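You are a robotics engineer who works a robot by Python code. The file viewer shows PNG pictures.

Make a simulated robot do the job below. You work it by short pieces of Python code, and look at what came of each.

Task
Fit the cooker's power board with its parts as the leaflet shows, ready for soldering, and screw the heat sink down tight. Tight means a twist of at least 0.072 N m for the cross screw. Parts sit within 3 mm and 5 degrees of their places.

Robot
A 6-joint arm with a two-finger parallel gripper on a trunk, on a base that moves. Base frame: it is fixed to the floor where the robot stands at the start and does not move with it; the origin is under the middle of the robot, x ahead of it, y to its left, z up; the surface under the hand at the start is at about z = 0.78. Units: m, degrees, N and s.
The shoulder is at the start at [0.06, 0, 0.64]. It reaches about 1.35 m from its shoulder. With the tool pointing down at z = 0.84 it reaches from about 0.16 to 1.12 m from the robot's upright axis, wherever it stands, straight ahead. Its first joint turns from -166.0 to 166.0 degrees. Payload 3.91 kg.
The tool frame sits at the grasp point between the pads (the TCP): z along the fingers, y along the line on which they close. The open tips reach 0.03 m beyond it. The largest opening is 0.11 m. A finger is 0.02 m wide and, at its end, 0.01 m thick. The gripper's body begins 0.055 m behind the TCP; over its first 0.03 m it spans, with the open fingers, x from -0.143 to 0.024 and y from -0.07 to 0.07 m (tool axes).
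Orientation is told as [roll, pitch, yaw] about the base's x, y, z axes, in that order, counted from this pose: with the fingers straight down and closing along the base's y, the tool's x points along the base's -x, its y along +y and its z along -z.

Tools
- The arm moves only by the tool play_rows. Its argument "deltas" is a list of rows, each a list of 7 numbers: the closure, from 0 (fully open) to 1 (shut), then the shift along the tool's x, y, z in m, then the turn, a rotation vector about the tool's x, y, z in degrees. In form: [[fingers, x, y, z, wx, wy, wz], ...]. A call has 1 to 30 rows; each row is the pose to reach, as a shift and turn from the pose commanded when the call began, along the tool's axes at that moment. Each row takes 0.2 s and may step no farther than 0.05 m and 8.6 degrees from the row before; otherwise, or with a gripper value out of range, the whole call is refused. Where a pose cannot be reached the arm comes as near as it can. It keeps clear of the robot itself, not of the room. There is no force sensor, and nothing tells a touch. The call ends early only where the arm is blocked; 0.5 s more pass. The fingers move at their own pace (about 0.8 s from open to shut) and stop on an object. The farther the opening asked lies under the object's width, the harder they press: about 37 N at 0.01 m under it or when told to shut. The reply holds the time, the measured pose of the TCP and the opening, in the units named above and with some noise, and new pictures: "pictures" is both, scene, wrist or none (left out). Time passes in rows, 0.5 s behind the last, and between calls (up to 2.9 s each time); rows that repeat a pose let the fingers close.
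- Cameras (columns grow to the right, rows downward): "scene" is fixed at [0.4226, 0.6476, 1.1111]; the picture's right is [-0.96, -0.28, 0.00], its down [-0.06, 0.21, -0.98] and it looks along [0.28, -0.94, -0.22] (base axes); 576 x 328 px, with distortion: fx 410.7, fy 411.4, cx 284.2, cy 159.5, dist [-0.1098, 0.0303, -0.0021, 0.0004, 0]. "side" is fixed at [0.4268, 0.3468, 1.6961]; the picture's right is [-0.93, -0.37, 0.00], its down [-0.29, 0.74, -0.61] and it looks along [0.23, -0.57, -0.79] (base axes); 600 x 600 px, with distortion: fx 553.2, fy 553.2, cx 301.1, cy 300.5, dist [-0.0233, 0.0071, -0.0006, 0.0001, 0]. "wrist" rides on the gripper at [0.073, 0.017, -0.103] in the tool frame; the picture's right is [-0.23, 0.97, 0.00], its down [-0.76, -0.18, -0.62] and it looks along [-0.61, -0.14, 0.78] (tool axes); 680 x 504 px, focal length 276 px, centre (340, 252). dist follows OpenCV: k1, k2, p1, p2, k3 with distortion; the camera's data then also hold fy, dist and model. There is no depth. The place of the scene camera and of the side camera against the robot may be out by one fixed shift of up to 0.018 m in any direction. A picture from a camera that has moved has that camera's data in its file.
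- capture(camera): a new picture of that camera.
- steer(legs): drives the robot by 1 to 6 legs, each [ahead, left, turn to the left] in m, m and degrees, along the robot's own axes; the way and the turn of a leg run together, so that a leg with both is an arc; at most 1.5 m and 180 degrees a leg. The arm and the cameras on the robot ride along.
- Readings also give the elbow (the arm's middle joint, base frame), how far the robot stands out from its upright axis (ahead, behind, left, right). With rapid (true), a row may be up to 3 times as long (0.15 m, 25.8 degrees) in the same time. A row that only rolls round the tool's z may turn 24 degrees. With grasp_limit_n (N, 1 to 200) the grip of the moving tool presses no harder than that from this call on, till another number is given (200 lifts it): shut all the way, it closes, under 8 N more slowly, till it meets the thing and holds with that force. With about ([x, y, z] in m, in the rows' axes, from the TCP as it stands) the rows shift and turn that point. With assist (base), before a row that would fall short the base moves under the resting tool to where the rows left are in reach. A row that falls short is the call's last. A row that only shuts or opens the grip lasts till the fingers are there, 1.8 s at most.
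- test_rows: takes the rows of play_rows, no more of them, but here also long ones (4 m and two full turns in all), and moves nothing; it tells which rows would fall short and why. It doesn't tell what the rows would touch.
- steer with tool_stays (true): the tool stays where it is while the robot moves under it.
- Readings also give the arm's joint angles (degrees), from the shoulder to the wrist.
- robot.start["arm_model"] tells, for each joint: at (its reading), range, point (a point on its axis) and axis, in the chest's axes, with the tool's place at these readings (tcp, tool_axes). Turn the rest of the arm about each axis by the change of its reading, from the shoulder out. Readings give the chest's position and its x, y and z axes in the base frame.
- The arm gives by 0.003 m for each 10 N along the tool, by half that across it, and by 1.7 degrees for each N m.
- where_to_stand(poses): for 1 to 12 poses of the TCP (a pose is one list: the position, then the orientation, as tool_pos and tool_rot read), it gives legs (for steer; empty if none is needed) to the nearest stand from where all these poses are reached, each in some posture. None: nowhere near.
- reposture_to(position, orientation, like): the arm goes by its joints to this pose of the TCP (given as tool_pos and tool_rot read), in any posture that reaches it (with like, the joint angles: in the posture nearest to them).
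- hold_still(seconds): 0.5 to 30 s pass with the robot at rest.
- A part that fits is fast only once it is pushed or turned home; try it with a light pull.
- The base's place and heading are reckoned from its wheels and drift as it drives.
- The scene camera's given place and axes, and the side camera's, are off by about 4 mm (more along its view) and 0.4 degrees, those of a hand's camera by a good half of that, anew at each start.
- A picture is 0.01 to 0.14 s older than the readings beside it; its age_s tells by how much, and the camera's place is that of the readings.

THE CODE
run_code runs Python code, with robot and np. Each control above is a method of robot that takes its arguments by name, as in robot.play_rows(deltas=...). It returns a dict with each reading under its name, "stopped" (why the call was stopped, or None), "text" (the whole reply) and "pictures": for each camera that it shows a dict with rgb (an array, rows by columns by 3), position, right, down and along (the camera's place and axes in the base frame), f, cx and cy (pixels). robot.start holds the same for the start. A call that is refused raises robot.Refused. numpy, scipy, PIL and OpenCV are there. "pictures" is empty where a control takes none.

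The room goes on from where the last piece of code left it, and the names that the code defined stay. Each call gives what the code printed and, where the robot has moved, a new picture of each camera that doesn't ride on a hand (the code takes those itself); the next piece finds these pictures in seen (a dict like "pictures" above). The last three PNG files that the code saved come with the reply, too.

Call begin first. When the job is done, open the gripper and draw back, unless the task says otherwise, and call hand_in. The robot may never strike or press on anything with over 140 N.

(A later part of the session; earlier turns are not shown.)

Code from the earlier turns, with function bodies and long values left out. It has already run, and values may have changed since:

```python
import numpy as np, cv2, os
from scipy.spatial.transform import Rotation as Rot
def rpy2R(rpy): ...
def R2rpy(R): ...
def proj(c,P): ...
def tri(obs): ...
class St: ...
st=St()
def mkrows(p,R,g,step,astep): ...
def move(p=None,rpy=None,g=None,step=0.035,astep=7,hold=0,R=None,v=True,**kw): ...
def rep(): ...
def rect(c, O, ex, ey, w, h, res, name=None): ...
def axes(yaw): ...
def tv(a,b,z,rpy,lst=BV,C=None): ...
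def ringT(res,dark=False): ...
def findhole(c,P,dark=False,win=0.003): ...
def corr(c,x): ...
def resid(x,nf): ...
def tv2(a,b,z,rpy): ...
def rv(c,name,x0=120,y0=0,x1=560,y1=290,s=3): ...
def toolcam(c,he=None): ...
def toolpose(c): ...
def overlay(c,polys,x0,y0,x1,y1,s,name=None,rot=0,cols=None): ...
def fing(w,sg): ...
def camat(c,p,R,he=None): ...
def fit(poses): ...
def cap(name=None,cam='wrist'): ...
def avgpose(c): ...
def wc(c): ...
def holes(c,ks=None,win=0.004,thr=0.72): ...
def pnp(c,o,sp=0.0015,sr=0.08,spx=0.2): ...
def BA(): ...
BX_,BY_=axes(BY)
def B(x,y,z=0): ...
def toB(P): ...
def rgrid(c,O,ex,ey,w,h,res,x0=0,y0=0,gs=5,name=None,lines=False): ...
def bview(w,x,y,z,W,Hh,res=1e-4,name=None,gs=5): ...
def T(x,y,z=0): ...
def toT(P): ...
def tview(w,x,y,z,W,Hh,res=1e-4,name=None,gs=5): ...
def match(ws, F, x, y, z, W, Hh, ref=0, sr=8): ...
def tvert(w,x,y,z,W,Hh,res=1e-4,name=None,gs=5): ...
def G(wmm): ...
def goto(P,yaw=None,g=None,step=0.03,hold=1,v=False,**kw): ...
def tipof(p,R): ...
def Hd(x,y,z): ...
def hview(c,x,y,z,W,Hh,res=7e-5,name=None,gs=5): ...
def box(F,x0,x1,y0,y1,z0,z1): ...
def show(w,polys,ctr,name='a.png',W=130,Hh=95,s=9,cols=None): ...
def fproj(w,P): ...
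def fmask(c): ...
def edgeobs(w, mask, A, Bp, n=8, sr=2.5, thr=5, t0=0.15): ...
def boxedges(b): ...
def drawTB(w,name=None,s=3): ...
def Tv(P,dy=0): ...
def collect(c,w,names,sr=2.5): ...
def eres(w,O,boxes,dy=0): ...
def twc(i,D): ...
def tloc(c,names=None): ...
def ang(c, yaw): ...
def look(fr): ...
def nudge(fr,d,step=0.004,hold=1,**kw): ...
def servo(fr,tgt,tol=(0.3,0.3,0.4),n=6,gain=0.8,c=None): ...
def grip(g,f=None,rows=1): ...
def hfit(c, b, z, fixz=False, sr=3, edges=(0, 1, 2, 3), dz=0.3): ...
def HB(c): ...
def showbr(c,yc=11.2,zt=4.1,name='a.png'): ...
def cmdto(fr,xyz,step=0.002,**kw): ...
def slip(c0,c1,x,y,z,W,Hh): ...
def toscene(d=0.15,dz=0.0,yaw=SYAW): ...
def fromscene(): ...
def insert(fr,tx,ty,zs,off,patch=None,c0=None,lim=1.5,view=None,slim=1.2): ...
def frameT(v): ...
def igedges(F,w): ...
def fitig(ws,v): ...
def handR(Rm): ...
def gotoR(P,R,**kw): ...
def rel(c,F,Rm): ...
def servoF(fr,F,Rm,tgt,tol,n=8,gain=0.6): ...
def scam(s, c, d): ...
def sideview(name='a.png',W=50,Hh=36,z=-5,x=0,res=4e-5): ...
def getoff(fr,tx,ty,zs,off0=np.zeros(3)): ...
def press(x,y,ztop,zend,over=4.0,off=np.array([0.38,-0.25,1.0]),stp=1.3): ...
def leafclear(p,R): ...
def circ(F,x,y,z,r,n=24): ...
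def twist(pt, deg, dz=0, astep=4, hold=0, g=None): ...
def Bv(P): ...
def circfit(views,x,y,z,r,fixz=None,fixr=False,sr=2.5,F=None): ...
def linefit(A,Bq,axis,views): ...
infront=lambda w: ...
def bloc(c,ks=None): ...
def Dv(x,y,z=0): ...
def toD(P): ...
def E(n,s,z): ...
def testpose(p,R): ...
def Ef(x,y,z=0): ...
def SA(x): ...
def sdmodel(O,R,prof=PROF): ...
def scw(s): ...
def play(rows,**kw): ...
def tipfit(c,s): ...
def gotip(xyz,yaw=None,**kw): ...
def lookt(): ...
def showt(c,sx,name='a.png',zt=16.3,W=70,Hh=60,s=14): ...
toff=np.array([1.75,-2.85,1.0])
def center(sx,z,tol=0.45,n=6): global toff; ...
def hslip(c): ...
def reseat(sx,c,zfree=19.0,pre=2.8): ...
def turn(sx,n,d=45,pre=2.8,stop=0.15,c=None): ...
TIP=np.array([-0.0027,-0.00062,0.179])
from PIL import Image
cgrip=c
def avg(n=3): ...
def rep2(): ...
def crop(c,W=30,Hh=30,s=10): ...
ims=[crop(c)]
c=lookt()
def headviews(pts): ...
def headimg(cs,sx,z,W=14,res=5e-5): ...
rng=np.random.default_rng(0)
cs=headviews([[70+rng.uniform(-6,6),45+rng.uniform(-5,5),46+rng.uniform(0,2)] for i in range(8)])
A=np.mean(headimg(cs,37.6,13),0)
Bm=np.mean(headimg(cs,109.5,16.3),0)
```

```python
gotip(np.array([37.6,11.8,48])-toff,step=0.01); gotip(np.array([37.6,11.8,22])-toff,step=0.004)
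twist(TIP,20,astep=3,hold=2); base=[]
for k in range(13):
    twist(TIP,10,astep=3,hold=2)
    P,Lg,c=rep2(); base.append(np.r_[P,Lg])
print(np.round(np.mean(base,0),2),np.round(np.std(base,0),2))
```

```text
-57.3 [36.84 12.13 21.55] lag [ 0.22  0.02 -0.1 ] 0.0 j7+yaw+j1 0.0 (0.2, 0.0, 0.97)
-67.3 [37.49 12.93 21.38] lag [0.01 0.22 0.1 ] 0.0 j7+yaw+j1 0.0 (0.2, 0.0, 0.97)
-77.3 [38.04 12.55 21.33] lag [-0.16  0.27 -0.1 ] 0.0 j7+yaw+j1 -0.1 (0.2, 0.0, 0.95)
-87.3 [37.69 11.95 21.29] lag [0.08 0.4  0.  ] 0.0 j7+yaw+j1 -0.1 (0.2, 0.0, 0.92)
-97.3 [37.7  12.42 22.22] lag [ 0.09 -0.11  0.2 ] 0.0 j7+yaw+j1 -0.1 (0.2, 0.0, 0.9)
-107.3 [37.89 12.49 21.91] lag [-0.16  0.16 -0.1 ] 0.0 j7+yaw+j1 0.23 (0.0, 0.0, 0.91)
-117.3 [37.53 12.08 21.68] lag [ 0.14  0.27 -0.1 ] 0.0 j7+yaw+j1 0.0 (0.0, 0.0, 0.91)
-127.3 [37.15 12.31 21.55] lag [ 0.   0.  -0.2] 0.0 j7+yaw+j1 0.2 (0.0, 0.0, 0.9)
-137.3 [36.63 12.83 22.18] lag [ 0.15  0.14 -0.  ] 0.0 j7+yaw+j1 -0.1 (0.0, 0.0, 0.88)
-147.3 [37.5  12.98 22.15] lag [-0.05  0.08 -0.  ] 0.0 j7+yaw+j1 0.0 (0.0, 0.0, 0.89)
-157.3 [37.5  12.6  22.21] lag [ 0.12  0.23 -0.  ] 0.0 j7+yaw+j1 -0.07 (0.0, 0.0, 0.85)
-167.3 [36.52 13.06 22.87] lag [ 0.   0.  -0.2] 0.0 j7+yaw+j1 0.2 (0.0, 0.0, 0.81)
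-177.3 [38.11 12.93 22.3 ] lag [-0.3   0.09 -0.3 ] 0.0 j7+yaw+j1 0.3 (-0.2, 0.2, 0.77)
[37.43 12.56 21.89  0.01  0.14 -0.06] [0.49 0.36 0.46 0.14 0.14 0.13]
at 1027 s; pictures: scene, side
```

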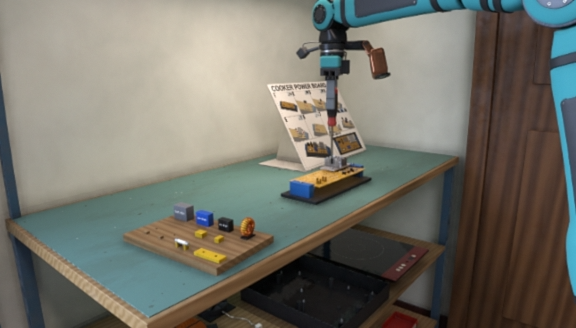

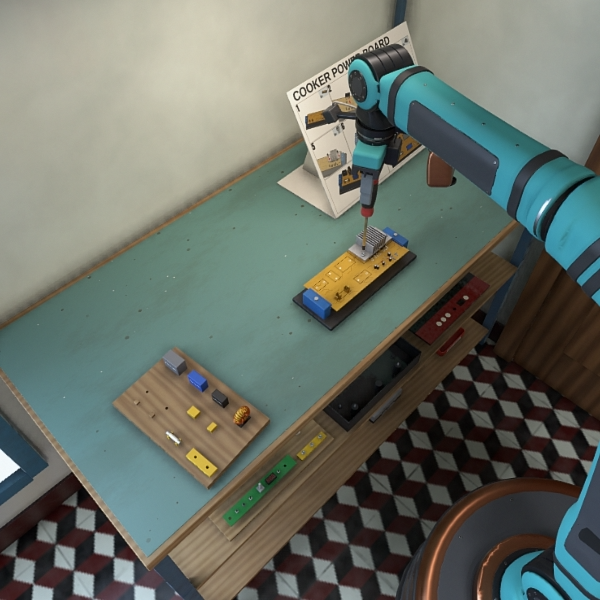

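```python
def reseat2(sx,yaw,zd,zfree=None,pre=3.0,back=None):
    gotip(np.array([sx,11.8,(zd+9.5) if zfree is None else zfree])-toff,step=0.002)
    if back is None: back=(yaw-R2rpy(st.R)[2])%360
    if back>0.5 and back<359.5: twist(TIP,-back,astep=12)
    c=center(sx,zd+5.3,tol=0.7,n=4)
    gotip(np.array([sx,11.8,zd+1])-toff,step=0.001); gotip(np.array([sx,11.8,zd-pre])-toff,step=0.001)
    c=lookt(); print('SEATED',round(c['dt'][2],2),'was',round(zd,2),'handle slip',hslip(c)); return c
c=reseat2(37.6,4.7,9.4); P,Lg,c=rep2(); ims=[crop(c)]; LL=[]
if P[2]<10.2:
  for k in range(9):
    twist(TIP,6,astep=3,hold=2)
    P,Lg,c=rep2(); ims.append(crop(c)); LL.append(Lg[2])
    if Lg[2]>0.6 or P[2]>10.3 or abs(hslip(c)[0])>0.7: break
while len(ims)%5: ims.append(ims[0]*0)
Image.fromarray(np.vstack([np.hstack(ims[i:i+5]) for i in range(0,len(ims),5)])).save('b.png'); print(np.mean(LL))
```

```text
tip [36.83 12.05 14.62] cmd [36.1 15.4 13.7] yaw 4.7 lag [ 0.08  0.17 -0.1 ] j7 -43.4 0.0327 (11, 0, 0.21)
tip [36.83 12.08 14.7 ] cmd [36.49 15.28 14.  ] yaw 4.7 lag [ 0.08  0.16 -0.11] j7 -43.4 0.0327 (11, 0, 0.24)
tip [37.74 11.88 14.3 ] cmd [36.87 15.14 13.7 ] yaw 4.7 lag [ 0.1   0.19 -0.15] j7 -43.5 0.0327 (12, 0, 0.23)
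tip [37.99 11.72  9.41] cmd [36.87 15.14  5.4 ] yaw 4.7 lag [ 0.09  0.38 -0.1 ] j7 -43.5 0.0327 (11, 0, 0.25)
SEATED 9.41 was 9.4 handle slip (0.2, 0.0, 0.98)
4.7 [38.   11.76  9.47] lag [-0.01  0.53 -0.03] 0.05 j7+yaw+j1 -0.0 (0.2, 0.0, 0.97)
-1.3 [37.95 11.86  9.38] lag [0.   0.17 0.37] 0.12 j7+yaw+j1 -0.33 (0.2, 0.0, 0.99)
-7.3 [38.01 11.95  9.32] lag [-0.26  0.3   0.13] 0.05 j7+yaw+j1 -0.13 (0.2, 0.0, 0.99)
-13.3 [38.05 11.98  9.46] lag [-0.15  0.24  0.27] 0.05 j7+yaw+j1 -0.27 (0.2, 0.0, 0.98)
-19.3 [38.02 12.08  9.31] lag [-0.07  0.2   0.  ] 0.08 j7+yaw+j1 -0.0 (0.4, 0.0, 0.98)
-25.3 [38.06 12.01  9.37] lag [0.09 0.18 0.1 ] 0.0 j7+yaw+j1 -0.1 (0.2, 0.0, 0.97)
-31.3 [38.09 13.3   9.48] lag [-0.29 -0.29  1.77] 0.05 j7+yaw+j1 -1.67 (-0.6, 1.6, 0.97)
0.43904251037066433
at 1054 s; pictures: scene, side, b.png
```

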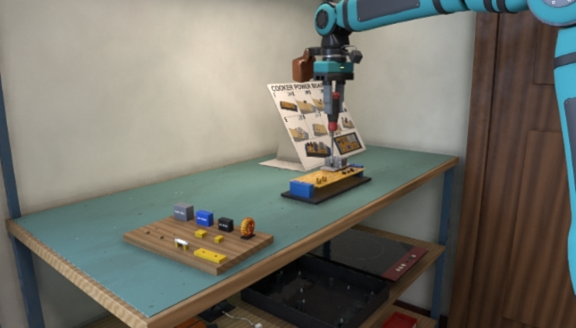

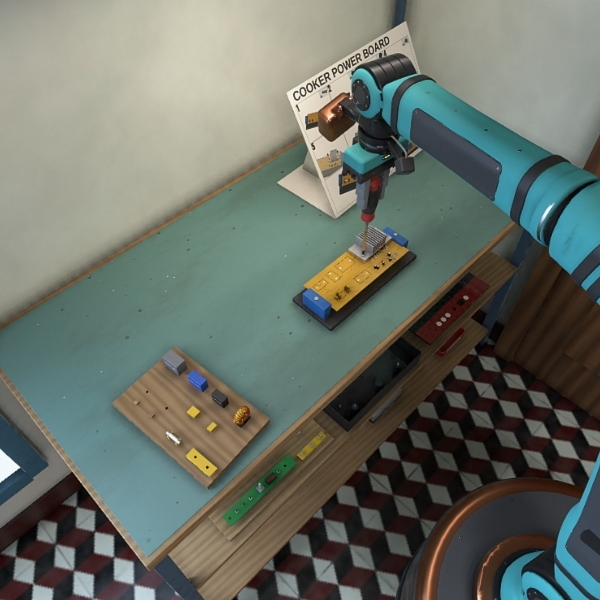

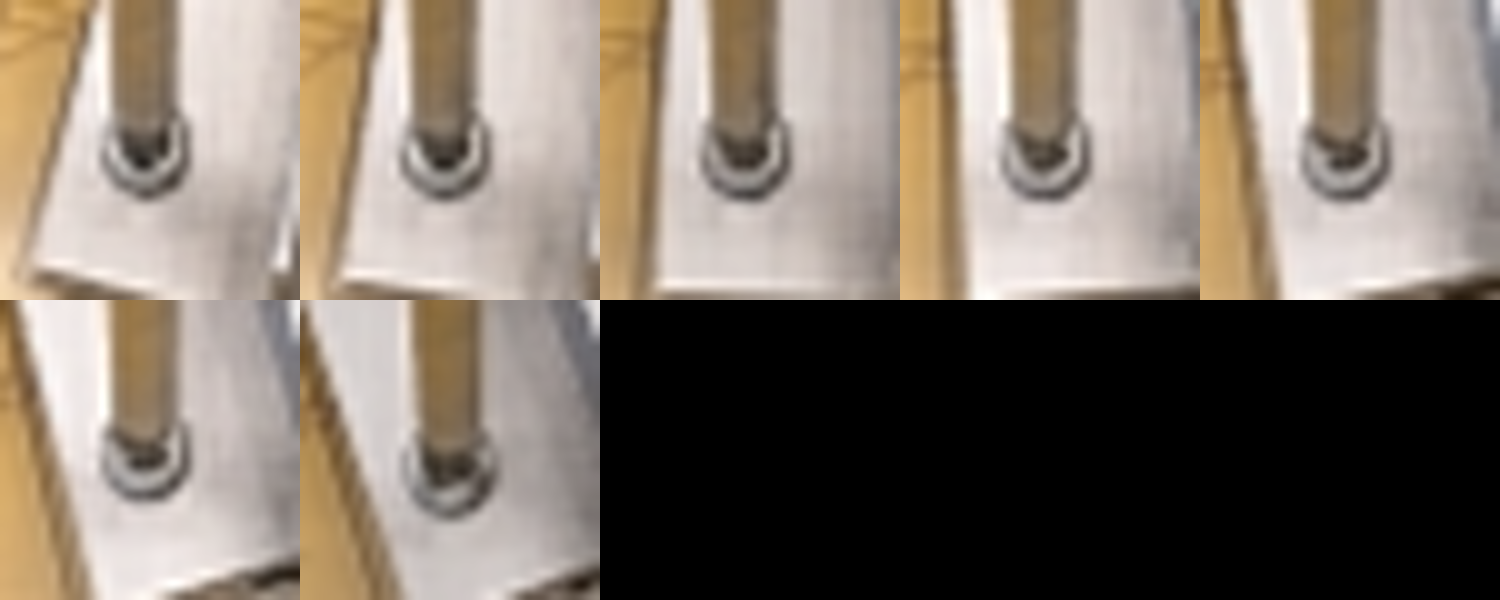

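```python
twist(TIP,-3,astep=1.5,hold=2); P,Lg,c=rep2(); ims=[crop(c)]
gotip(np.array([37.6,11.8,12])-toff,step=0.001); P,Lg,c=rep2(); ims.append(crop(c))
gotip(np.array([37.6,11.8,20])-toff,step=0.002); P,Lg,c=rep2(); ims.append(crop(c))
Image.fromarray(np.hstack(ims)).save('b.png'); print(c['w'],c['q'])
gotip(np.array([37.6,11.8,48])-toff,step=0.004)
cs=headviews([[70+rng.uniform(-6,6),45+rng.uniform(-5,5),46+rng.uniform(0,2)] for i in range(6)])
A=np.mean(headimg(cs,37.6,13),0); Bm=np.mean(headimg(cs,109.5,16.3),0)
Image.fromarray(np.hstack([A,Bm]).astype(np.uint8)).resize((1120,560),Image.BICUBIC).save('a.png')
for c in cs: print(np.round(toB(c['p'])-toB(avgpose(c)[0]),2),c['q'])
x=lambda im: cv2.resize(im[110:300,290:400],None,fx=5,fy=5,interpolation=cv2.INTER_CUBIC)
Image.fromarray(np.hstack([x(cgrip['rgb']),x(cs[-1]['rgb'])])).save('c.png')
```

```text
-28.3 [38.07 13.56  9.43] lag [-0.18 -0.13 -0.2 ] 0.0 j7+yaw+j1 0.13 (-0.6, 1.6, 0.97)
-28.3 [38.19 13.62 11.87] lag [-0.1  -0.18 -0.2 ] 0.0 j7+yaw+j1 0.2 (-0.6, 1.6, 0.97)
-28.3 [37.73 13.34 19.36] lag [-0.1  -0.18 -0.2 ] 0.0 j7+yaw+j1 0.1 (-0.6, 1.6, 0.97)
0.0325 (8, 0, 0.19)
[ 0.7  -0.09 -0.91] (12, 0, 0.16)
[-0.15 -0.54 -0.88] (12, 0, 0.26)
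[-0.04 -0.27 -1.17] (11, 0, 0.21)
[ 0.22  0.1  -0.95] (12, 0, 0.15)
[ 0.36 -0.31 -0.81] (10, 0, 0.16)
[-0.07 -0.25 -0.39] (10, 0, 0.15)
at 1072 s; pictures: scene, side, b.png, a.png, c.png
```

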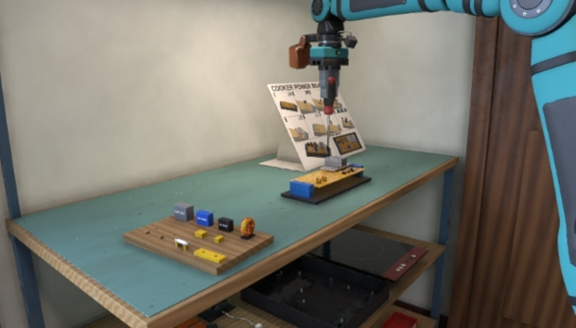

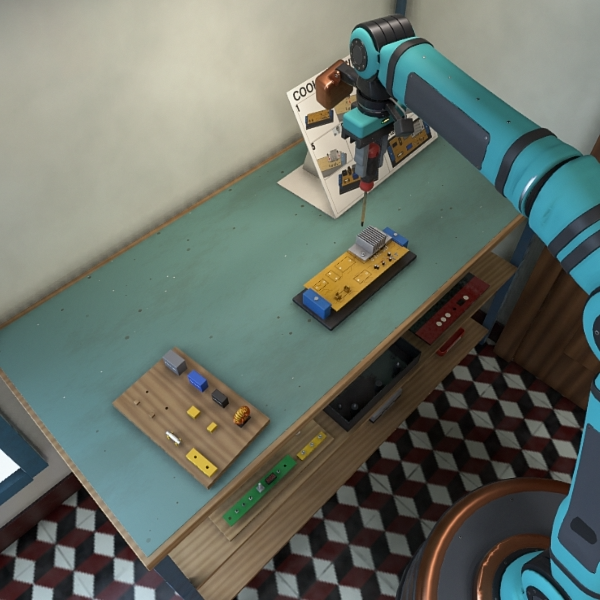

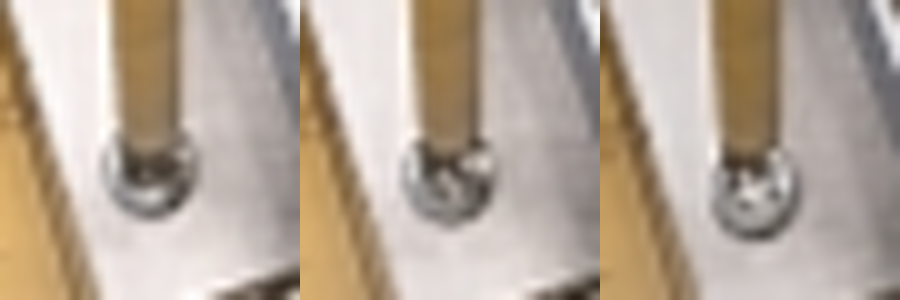

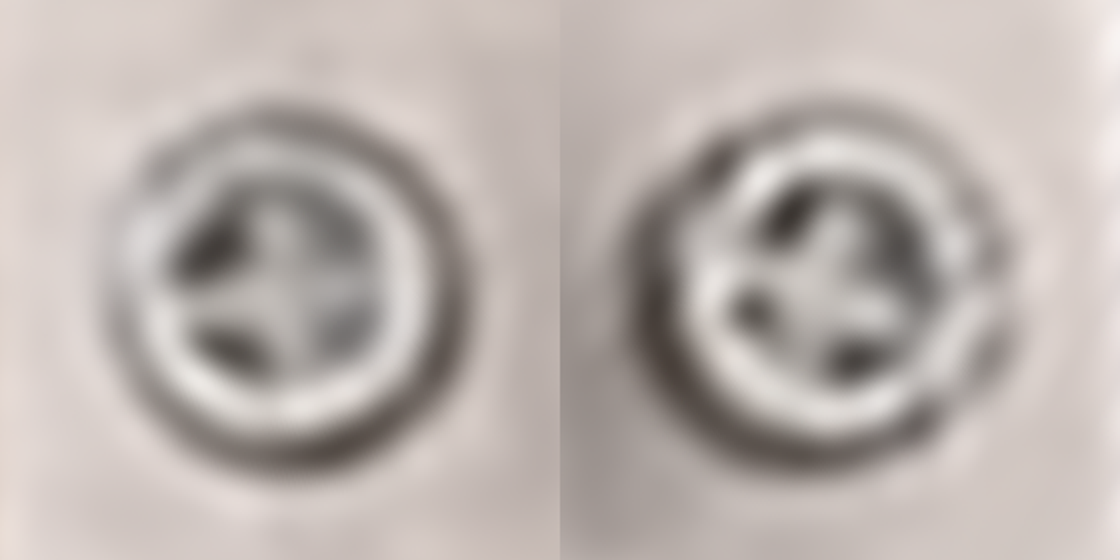

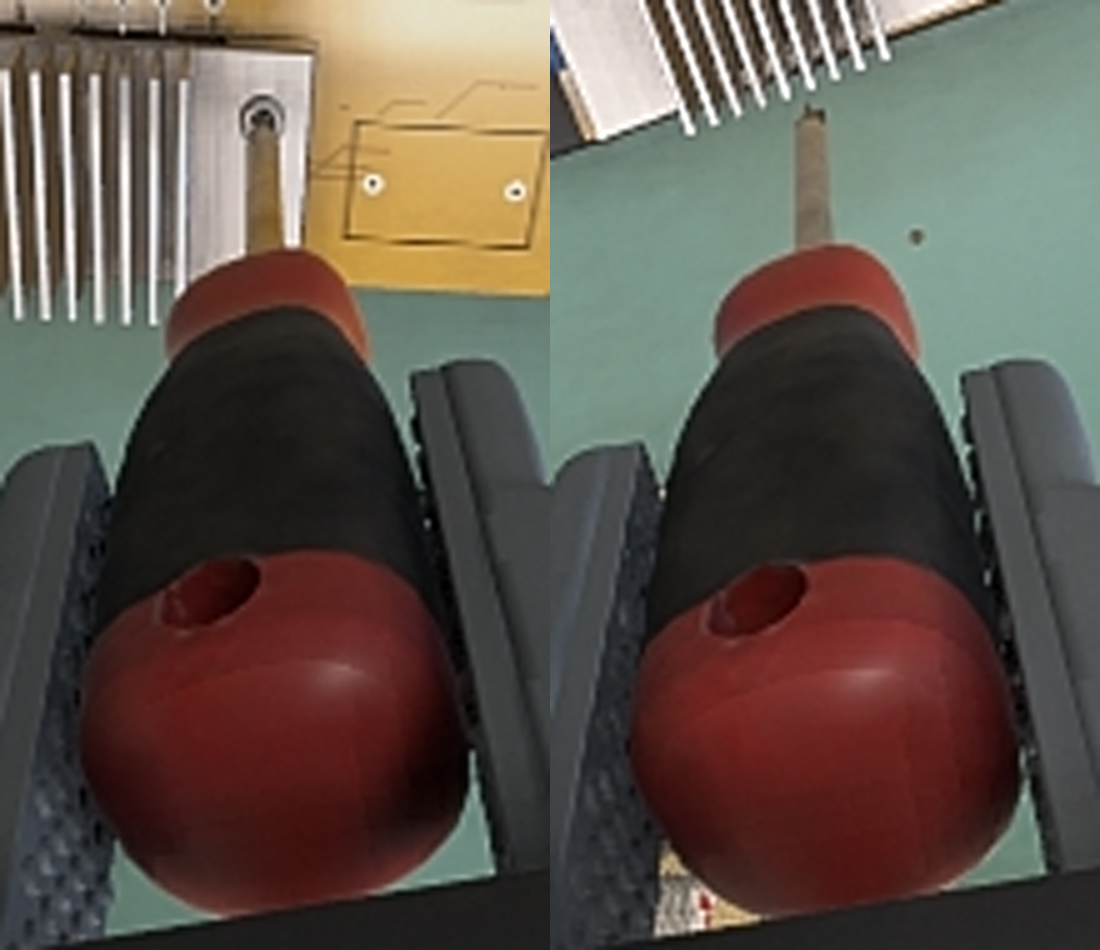

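```python
TIP=np.array(TIP)+st.R.T@(-0.05*BX_-1.6*BY_)*1e-3; print(TIP)
cgrip=cs[-1]
for sx in (37.6,109.5):
    print(sx,[round(leafclear(B(sx,11.8,9)-rpy2R([0,0,y])@TIP,rpy2R([0,0,y])),3) for y in range(-180,180,45)])
gotip(np.array([109.5,11.8,48])-toff,step=0.01)
twist(TIP,-((127.7-R2rpy(st.R)[2])%360),astep=12)
c=lookt()
gotip(np.array([109.5,11.8,26])-toff,step=0.003); c=center(109.5,20.0,tol=0.6,n=5)
showt(c,109.5)
Image.fromarray(c['rgb']).save('b.png')
```

```text
[-0.0011 -0.0007  0.179 ]
37.6 [np.float64(0.14), np.float64(0.145), np.float64(0.14), np.float64(0.101), np.float64(0.102), np.float64(0.136), np.float64(0.145), np.float64(0.139)]
109.5 [np.float64(0.143), np.float64(0.147), np.float64(0.143), np.float64(0.103), np.float64(0.104), np.float64(0.139), np.float64(0.147), np.float64(0.142)]
tip [109.88  13.11  47.93] cmd [108.77  15.14  47.  ] yaw 127.7 lag [-0.19 -0.1  -0.37] j7 -171.6 0.0324 (7, 0, 0.81)
tip [109.51  12.21  20.34] cmd [108.77  15.14  19.  ] yaw 127.7 lag [-0.1   0.08  0.03] j7 -172.1 0.0324 (6, 0, 0.25)
Traceback (most recent call last):
  File "code106", line 10, in <module>
    showt(c,109.5)
    ~~~~~^^^^^^^^^
  File "code88", line 16, in showt
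    return show(c['wc'],[circ(B,sx,11.8,zt,3.5),[O]],B(sx,11.8,zt),name,W=W,Hh=Hh,s=s,cols=[(0,255,0),(255,0,0)])
  File "code23", line 16, in show
    return overlay(w,[proj(w,p) for p in polys],x0,y0,x0+W,y0+Hh,s,name,rot=2,cols=cols or [(0,255,0)]*len(polys))
  File "code15", line 12, in overlay
    a=crop(c,x0,y0,x1,y1,s,None,grid=(rot==0))
TypeError: crop() got an unexpected keyword argument 'grid'
at 1081 s; pictures: scene, side
```

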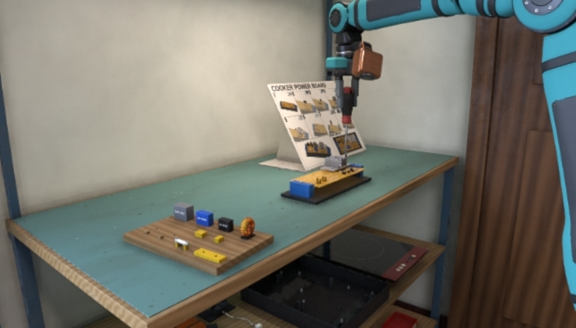

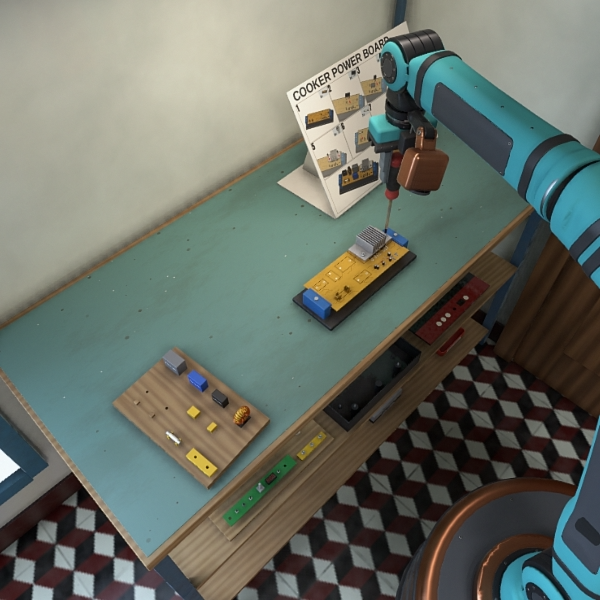

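```python
print(robot.start['arm_model'])
tcrop=crop
def crop(c,x0,y0,x1,y1,s=4,name=None,grid=False):
    a=c['rgb'][int(y0):int(y1),int(x0):int(x1)]; a=cv2.resize(a,None,fx=s,fy=s,interpolation=cv2.INTER_CUBIC)
    if name: Image.fromarray(a).save(name)
    return a
twist(TIP,90,astep=10)
c=center(109.5,18.1,tol=0.6,n=5)
showt(c,109.5)
```

```text
{'at': [5.3, -6.09, 0.0, 97.01, -0.01, 88.97, -5.27], 'range': [[-164.0, 164.0], [-84.0, 118.0], [0.0, 0.0], [2.0, 147.0], [-164.0, 164.0], [-115.0, 115.0], [-172.0, 172.0]], 'point': [[-0.0012, 0.0001, -0.1493], [-0.0016, 0.0001, 0.0007], [-0.0208, 0.0019, 0.1775], [-0.0199, 0.0017, 0.595], [0.155, -0.0145, 0.6388], [0.5255, -0.0489, 0.6338], [0.5258, -0.0489, 0.5638]], 'axis': [[0.0025, -0.0001, -1.0], [0.0924, 0.9957, 0.0001], [0.0, 0.0, 0.0], [0.0924, 0.9957, 0.0001], [0.9956, -0.0924, -0.0136], [0.0924, 0.9957, 0.0], [0.0043, -0.0004, -1.0]], 'slides': [False, False, False, False, False, False, False], 'tcp': [0.5264, -0.049, 0.4288], 'tool_axes': [[-1.0, 0.0006, -0.0043], [0.0006, 1.0, -0.0004], [0.0043, -0.0004, -1.0]]}
tip [109.13  12.91  18.64] cmd [108.77  15.14  17.1 ] yaw 37.7 lag [ 0.12  0.03 -0.26] j7 -81.9 0.0324 (10, 0, 0.31)
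tip [109.21  12.15  17.97] cmd [108.96  14.58  17.4 ] yaw 37.7 lag [ 0.08  0.01 -0.32] j7 -81.9 0.0324 (9, 0, 0.32)
at 1085 s; pictures: scene, side, a.png
```

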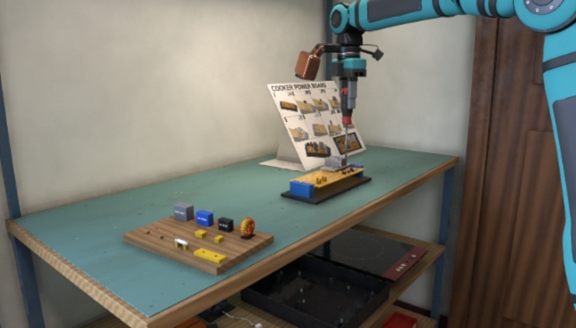

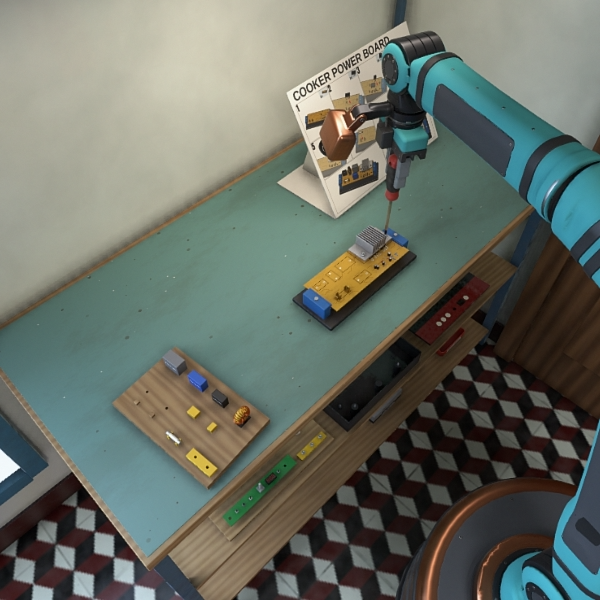

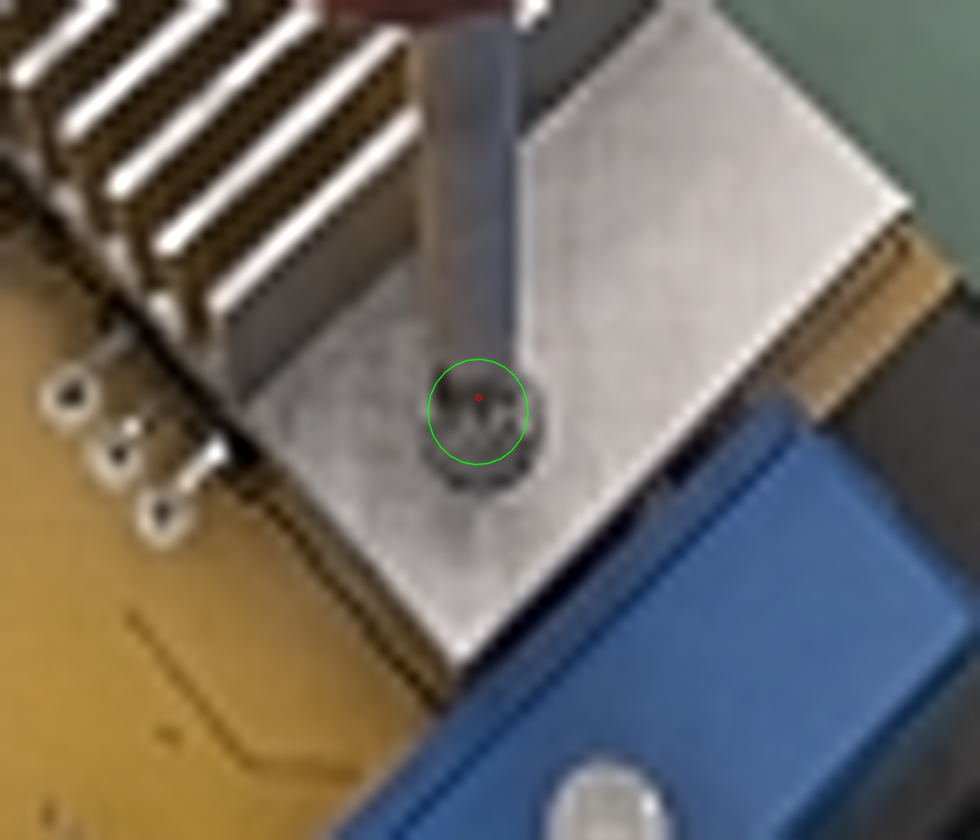

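```python
gotip(np.array([109.5,11.8,13.8])-toff,step=0.001); c=lookt()
gotip(np.array([109.5,11.8,10.0])-toff,step=0.001); c=lookt(); print(hslip(c)); cgrip=c
total=0
if c['dt'][2]<13.5:
    for d in (26,46,45,45,45.7):
        c,L=turn(109.5,1,d=d,c=c,stop=0.5); total+=d
        if c['flag']: break
print(total,R2rpy(st.R)); showt(c,109.5)
```

```text
tip [109.31  12.18  13.76] cmd [108.96  14.58  12.8 ] yaw 37.7 lag [ 0.02  0.   -0.34] j7 -81.9 0.0324 (8, 0, 0.45)
tip [109.09  12.27  12.36] cmd [108.96  14.58   9.  ] yaw 37.7 lag [ 0.19 -0.19 -0.31] j7 -82.0 0.0324 (7, 0, 0.39)
(-0.2, 0.2, 0.71)
tip [109.26  12.38  12.27] cmd [108.96  14.58   8.56] yaw 11.7 lag [ 0.14 -0.08 -0.01] j7 -56.3 0.0324 (8, 0, 0.27)
tip [109.78  12.13  12.18] cmd [108.96  14.58   8.47] yaw -34.3 lag [-0.01  0.17 -0.18] j7 -9.8 0.0324 (12, 0, 0.25)
tip [109.96  11.95  11.55] cmd [108.96  14.58   8.38] yaw -79.3 lag [ 0.04  0.05 -0.13] j7 35.2 0.0324 (7, 0, 0.11)
FLAG (0.6, -0.2, 0.74)
117 [  0.    0.  -79.3]
at 1097 s; pictures: scene, side, a.png
```

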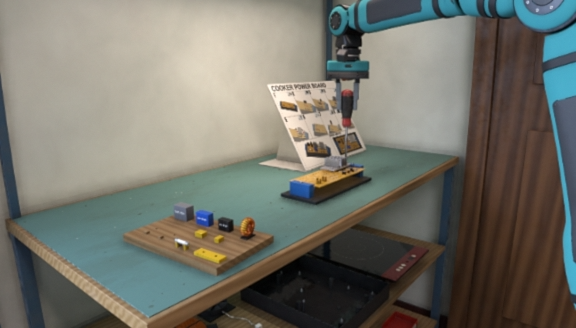

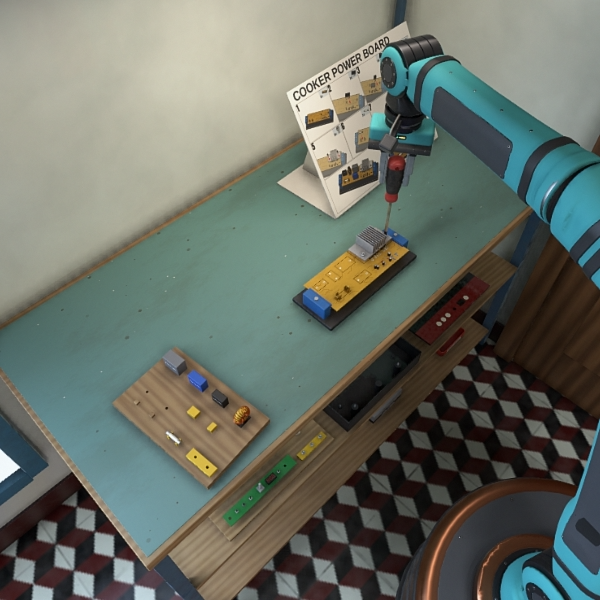

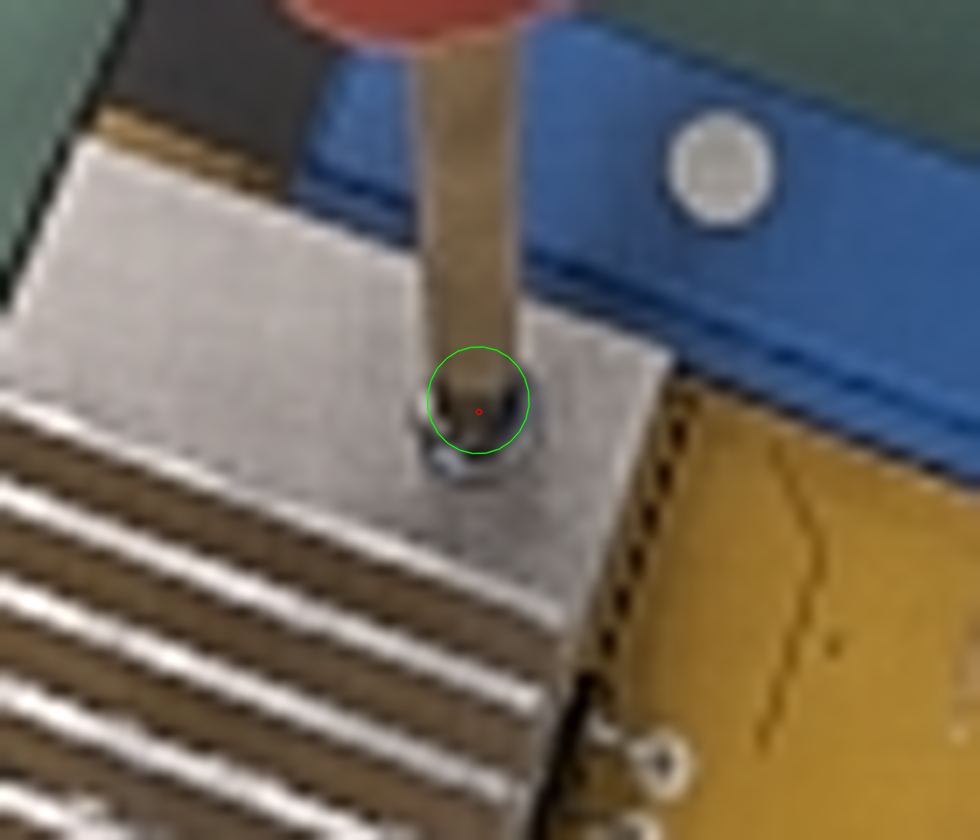

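```python
def turn(sx,n,d=45,pre=2.8,stop=0.5,c=None):
    global total
    L=[]
    for i in range(n):
        zc=toB(st.p+st.R@TIP)[2]+toff[2]; dz=np.clip(zc-(c['dt'][2]-pre),-0.15,0.4); z0=c['dt'][2]
        twist(TIP,d,dz=dz,astep=5,hold=1); total+=d; c=lookt(); L.append(c); hs=hslip(c); c['hs']=hs
        c['flag']=c['lag'][2]>stop or c['dt'][2]-z0>1.0 or abs(hs[0])>1.1 or abs(hs[1])>1.1
        if c['flag']: print('FLAG',hs); break
    return c,L
c,L=turn(109.5,2,d=45.35,c=c); print(total,R2rpy(st.R))
for s_ in range(2):
    if c['flag']: break
    zd=np.median([q['dt'][2] for q in L[-3:]])
    c=reseat2(109.5,100.0,zd,pre=2.8)
    if c['dt'][2]>zd+1.0: print('not seated'); break
    c,L=turn(109.5,6,c=c); print('TOTAL',total)
showt(c,109.5,zt=14.5)
```

```text
tip [109.78  11.54  12.03] cmd [108.96  14.58   7.98] yaw -124.6 lag [-0.01  0.04 -0.09] j7 80.5 0.0324 (6, 0, 0.33)
tip [109.49  11.5   12.41] cmd [108.96  14.58   8.13] yaw -170.0 lag [-0.01  0.2   0.05] j7 125.7 0.0324 (9, 0, 0.22)
207.7 [   0.    0. -170.]
tip [110.63  11.88  18.18] cmd [108.96  14.58  16.52] yaw 100.0 lag [ 0.01  0.15 -0.04] j7 -144.4 0.0324 (2, 0, 0.19)
tip [109.61  12.18  17.53] cmd [108.4   14.54  16.82] yaw 100.0 lag [ 0.    0.12 -0.08] j7 -144.3 0.0324 (3, 0, 0.12)
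tip [108.97  11.84  11.65] cmd [108.4   14.54   8.42] yaw 100.0 lag [-0.03  0.1  -0.08] j7 -144.3 0.0324 (2, 0, 0.33)
SEATED 11.65 was 12.22 handle slip (0.2, -0.2, 0.91)
tip [109.14  12.12  11.79] cmd [108.4   14.54   8.02] yaw 55.0 lag [-0.1   0.05 -0.14] j7 -99.2 0.0324 (7, 0, 0.15)
tip [109.56  12.29  11.98] cmd [108.4   14.54   7.99] yaw 10.0 lag [-0.06 -0.   -0.22] j7 -54.2 0.0324 (9, 0, 0.33)
tip [109.79  12.05  11.43] cmd [108.4   14.54   8.14] yaw -35.0 lag [-0.08  0.32 -0.25] j7 -8.8 0.0324 (13, 0, 0.28)
tip [109.88  11.87  10.95] cmd [108.4   14.54   7.74] yaw -80.0 lag [-0.21  0.09 -0.16] j7 36.1 0.0324 (7, 0, 0.2)
tip [109.67  11.56  11.49] cmd [108.4   14.54   7.34] yaw -125.0 lag [-0.14  0.14 -0.23] j7 81.1 0.0324 (6, 0, 0.24)
tip [109.54  11.79  12.12] cmd [108.4   14.54   7.49] yaw -170.0 lag [-0.04  0.21 -0.2 ] j7 126.0 0.0324 (8, 0, 0.22)
TOTAL 477.7
tip [109.84  12.52  16.88] cmd [108.4   14.54  15.79] yaw 100.0 lag [-0.09  0.1  -0.04] j7 -144.4 0.0324 (3, 0, 0.32)
tip [109.24  11.8   17.32] cmd [108.23  14.18  16.09] yaw 100.0 lag [-0.07  0.07 -0.07] j7 -144.4 0.0324 (3, 0, 0.38)
tip [109.06  11.94  10.84] cmd [108.23  14.18   7.69] yaw 100.0 lag [-0.07  0.12 -0.04] j7 -144.4 0.0324 (2, 0, 0.11)
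SEATED 10.84 was 11.49 handle slip (0.2, -0.2, 0.91)
tip [109.42  12.01  11.04] cmd [108.23  14.18   7.29] yaw 55.0 lag [-0.2  -0.11 -0.22] j7 -99.2 0.0324 (5, 0, 0.31)
tip [109.58  12.17  10.94] cmd [108.23  14.18   7.24] yaw 10.0 lag [-0.19  0.15 -0.26] j7 -53.9 0.0324 (9, 0, 0.18)
tip [109.75  11.82  10.94] cmd [108.23  14.18   7.14] yaw -35.0 lag [-0.21  0.03 -0.23] j7 -9.0 0.0324 (13, 0, 0.22)
tip [109.61  11.73  10.86] cmd [108.23  14.18   7.14] yaw -80.0 lag [-0.25  0.12 -0.23] j7 36.2 0.0324 (7, 0, 0.25)
tip [109.4   11.77  11.31] cmd [108.23  14.18   7.06] yaw -125.0 lag [-0.18  0.07 -0.13] j7 81.1 0.0324 (5, 0, 0.28)
tip [109.23  11.77  10.85] cmd [108.23  14.18   7.21] yaw -170.0 lag [-0.06  0.06 -0.27] j7 126.0 0.0324 (9, 0, 0.42)
TOTAL 747.7
at 1161 s; pictures: scene, side, a.png
```

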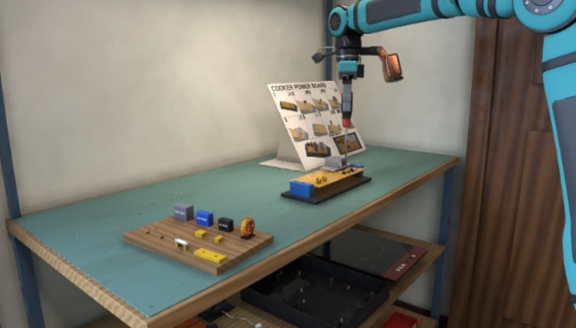

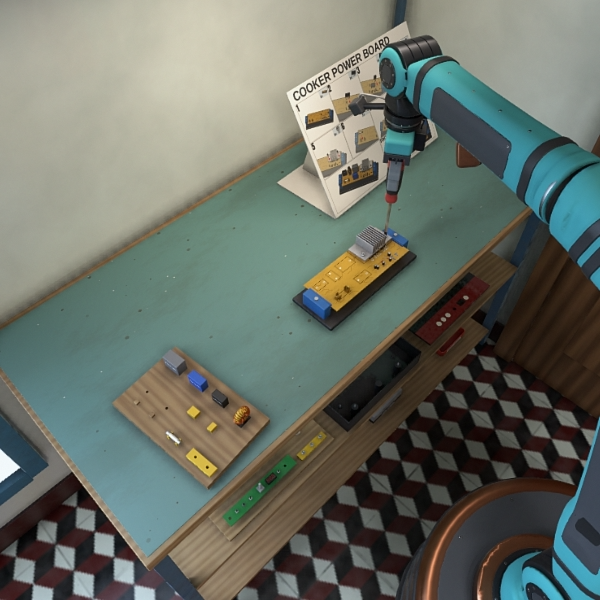

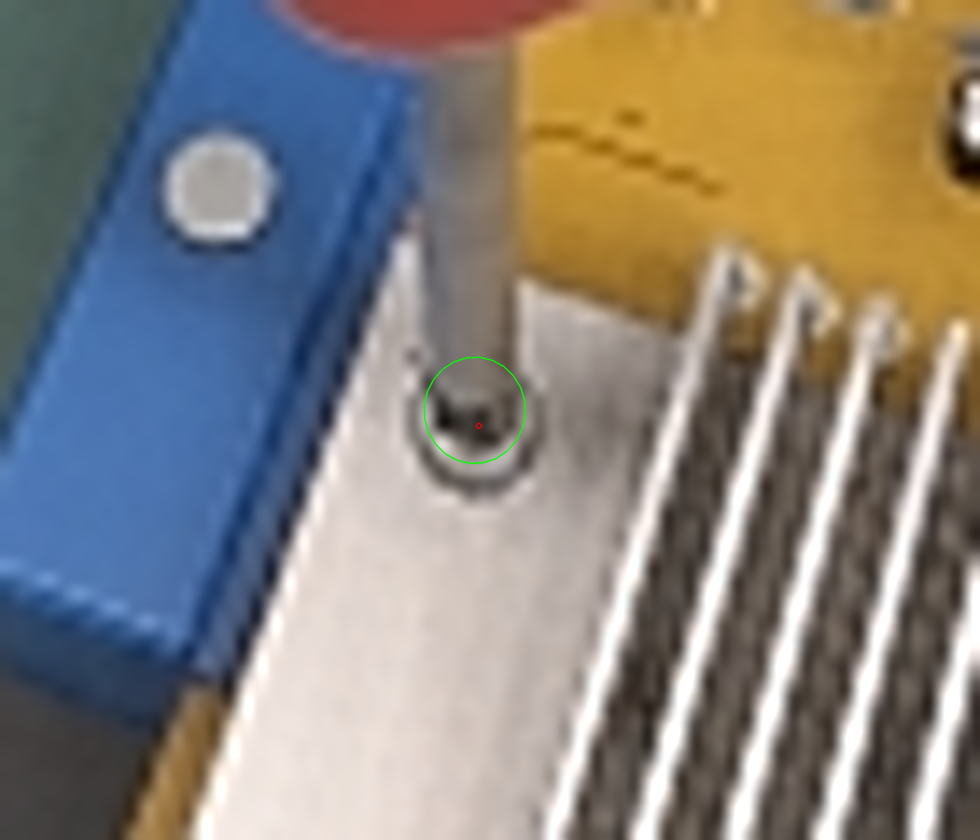

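```python
for s_ in range(2):
    if c['flag']: break
    zd=np.median([q['dt'][2] for q in L[-4:]])
    c=reseat2(109.5,100.0,zd,pre=2.8)
    if c['dt'][2]>zd+1.0: print('not seated'); break
    c,L=turn(109.5,6 if s_==0 else 10,d=45 if s_==0 else 27,c=c,stop=0.15); print('TOTAL',total)
showt(c,109.5,zt=13.5)
```

```text
tip [108.98  12.27  16.27] cmd [108.23  14.18  15.2 ] yaw 100.0 lag [ 0.01 -0.04 -0.06] j7 -144.4 0.0324 (2, 0, 0.16)
tip [109.18  12.19  15.93] cmd [108.49  13.95  15.5 ] yaw 100.0 lag [-0.   -0.03 -0.06] j7 -144.4 0.0324 (3, 0, 0.21)
tip [108.77  11.87  10.  ] cmd [108.49  13.95   7.1 ] yaw 100.0 lag [-0.13 -0.17 -0.07] j7 -144.4 0.0324 (2, 0, 0.14)
SEATED 10.0 was 10.9 handle slip (0.2, -0.2, 0.91)
tip [109.4   12.29  10.73] cmd [108.49  13.95   6.7 ] yaw 55.0 lag [-0.11 -0.07 -0.13] j7 -99.3 0.0324 (8, 0, 0.4)
tip [109.36  12.48   9.79] cmd [108.49  13.95   6.85] yaw 10.0 lag [-0.26 -0.14 -0.16] j7 -54.1 0.0324 (8, 0, 0.39)
tip [109.85  11.93  10.07] cmd [108.49  13.95   6.45] yaw -35.0 lag [-0.15 -0.07 -0.19] j7 -9.1 0.0324 (12, 0, 0.28)
tip [109.81  11.59   9.88] cmd [108.49  13.95   6.27] yaw -80.0 lag [-0.26  0.15 -0.02] j7 35.9 0.0324 (7, 0, 0.21)
tip [109.44  11.5   10.2 ] cmd [108.49  13.95   6.08] yaw -125.0 lag [-0.1   0.08 -0.24] j7 81.1 0.0324 (5, 0, 0.3)
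tip [109.13  11.77  10.34] cmd [108.49  13.95   6.23] yaw -170.0 lag [-0.13  0.07 -0.24] j7 126.1 0.0324 (9, 0, 0.33)
TOTAL 1017.7
tip [108.52  12.03  15.24] cmd [108.49  13.95  14.43] yaw 100.0 lag [ 0.02 -0.01 -0.12] j7 -144.3 0.0324 (3, 0, 0.17)
tip [109.21  12.01  15.52] cmd [108.98  13.84  14.73] yaw 100.0 lag [ 0.02 -0.01 -0.12] j7 -144.3 0.0324 (2, 0, 0.15)
tip [108.96  11.77   9.53] cmd [108.98  13.84   6.33] yaw 100.0 lag [ 0.11 -0.11 -0.14] j7 -144.4 0.0324 (2, 0, 0.28)
SEATED 9.53 was 10.13 handle slip (0.4, -0.2, 0.91)
tip [109.17  11.95   9.35] cmd [108.98  13.84   5.93] yaw 73.0 lag [-0.13 -0.02 -0.05] j7 -117.4 0.0324 (4, 0, 0.19)
tip [109.44  11.95   9.97] cmd [108.98  13.84   5.55] yaw 46.0 lag [-0.11 -0.02  0.01] j7 -90.5 0.0324 (5, 0, 0.2)
tip [109.56  11.95   9.8 ] cmd [108.98  13.84   5.7 ] yaw 19.0 lag [ 0.01  0.03 -0.11] j7 -63.3 0.0324 (10, 0, 0.25)
tip [109.61  11.93   9.81] cmd [108.98  13.84   5.85] yaw -8.0 lag [ 0.03 -0.1  -0.36] j7 -36.1 0.0324 (9, 0, 0.32)
tip [109.66  11.63   9.86] cmd [108.98  13.84   6.  ] yaw -35.0 lag [ 0.   -0.04 -0.1 ] j7 -9.3 0.0324 (13, 0, 0.2)
tip [109.59  11.7    9.56] cmd [108.98  13.84   6.06] yaw -62.0 lag [-0.08 -0.05 -0.31] j7 18.0 0.0324 (9, 0, 0.25)
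tip [109.5   11.62   9.74] cmd [108.98  13.84   5.76] yaw -89.0 lag [-0.05 -0.02 -0.  ] j7 44.8 0.0324 (8, 0, 0.25)
tip [109.36  11.64   9.88] cmd [108.98  13.84   5.91] yaw -116.0 lag [-0.08 -0.03 -0.08] j7 71.8 0.0324 (8, 0, 0.21)
tip [109.34  11.72   9.85] cmd [108.98  13.84   6.06] yaw -143.0 lag [ 0.02  0.11 -0.05] j7 98.9 0.0324 (4, 0, 0.21)
tip [109.32  11.71  10.06] cmd [108.98  13.84   6.05] yaw -170.0 lag [ 0.   -0.11  0.02] j7 125.6 0.0324 (8, 0, 0.12)
TOTAL 1287.7
at 1225 s; pictures: scene, side, a.png
```

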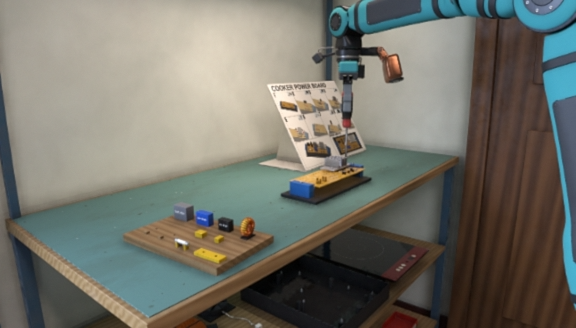

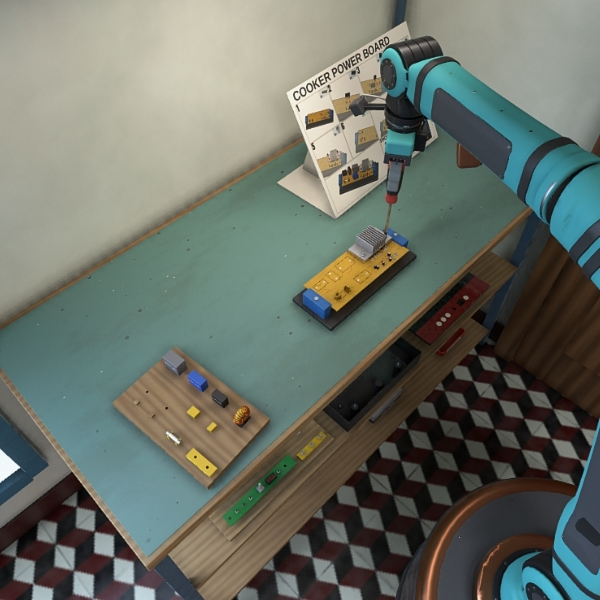

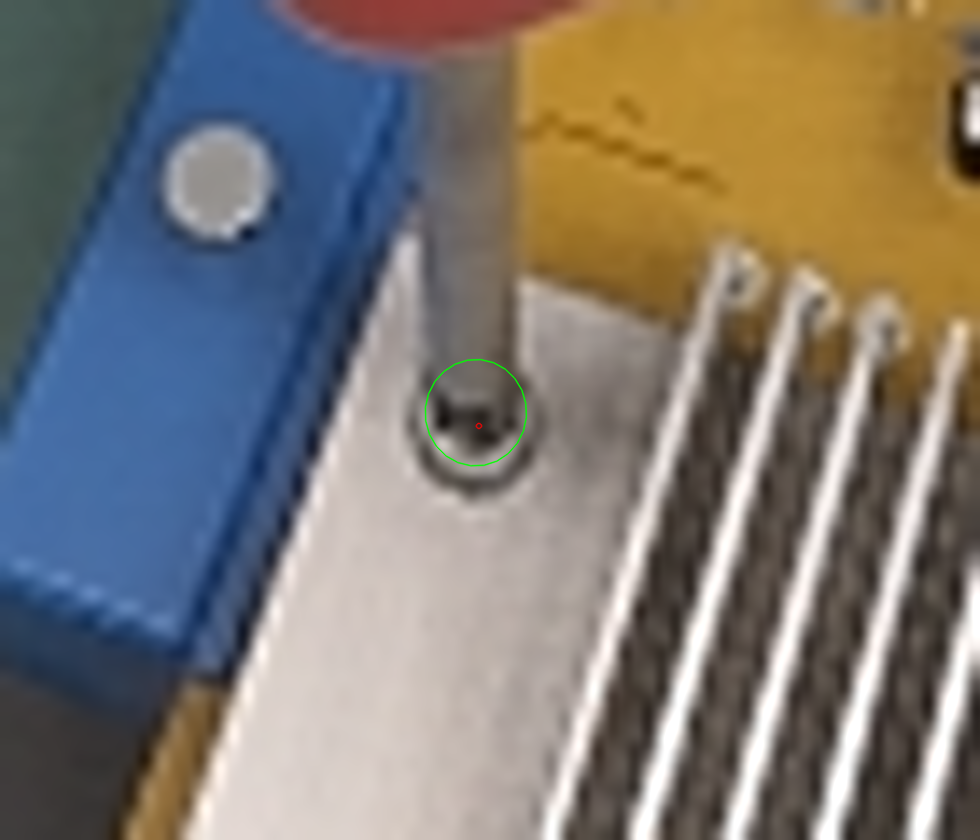

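```python
def fine(n,d=5,stop=0.55):
    global total
    out=[]
    for k in range(n):
        twist(TIP,d,dz=0.8*d/360*0.7,astep=2.6,hold=2); total+=d
        r=robot.hold_still(seconds=0.5); lg=Rot.from_matrix(rpy2R(r['tool_rot'])@st.R.T).as_rotvec(degrees=True)[2]; out.append(lg)
        dz=(r['tool_pos'][2]-st.p[2])*1e3
        if lg>stop or dz>5.5: print('STOP',total,lg,dz); break
    print(np.round(out,1),'dz',round(dz,1)); return out
c=reseat2(109.5,100.0,9.7,pre=2.8)
if c['dt'][2]<10.6:
    for b in range(6):
        o=fine(9); c=lookt(); print('TOTAL',total,'mean lag',round(np.mean(o),2),hslip(c))
        if len(o)<9 or o[-1]>0.55: break
showt(c,109.5,zt=13)
```

```text
tip [109.57  10.81  14.25] cmd [108.98  13.84  14.  ] yaw 100.0 lag [ 0.11  0.08 -0.11] j7 -144.5 0.0324 (3, 0, 0.2)
tip [109.81  11.16  14.67] cmd [108.95  14.33  14.3 ] yaw 100.0 lag [ 0.11  0.07 -0.11] j7 -144.5 0.0324 (2, 0, 0.16)
tip [109.46  11.95  14.81] cmd [108.79  14.65  14.  ] yaw 100.0 lag [ 0.14  0.08 -0.07] j7 -144.5 0.0324 (2, 0, 0.08)
tip [109.28  11.95   9.41] cmd [108.79  14.65   5.9 ] yaw 100.0 lag [ 0.14  0.07 -0.1 ] j7 -144.5 0.0324 (2, 0, 0.07)
SEATED 9.41 was 9.7 handle slip (0.4, -0.2, 0.91)
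STOP 1297.7 -0.09999999999999568 5.548712424154001
[ 0.  -0.1] dz 5.5
tip [109.25  11.91   9.3 ] cmd [108.79  14.65   5.88] yaw 90.0 lag [-0.04  0.   -0.1 ] j7 -134.3 0.0328 (3, 0, 0.2)
TOTAL 1297.7 mean lag -0.05 (0.4, -0.2, 0.96)
at 1242 s; pictures: scene, side, a.png
```

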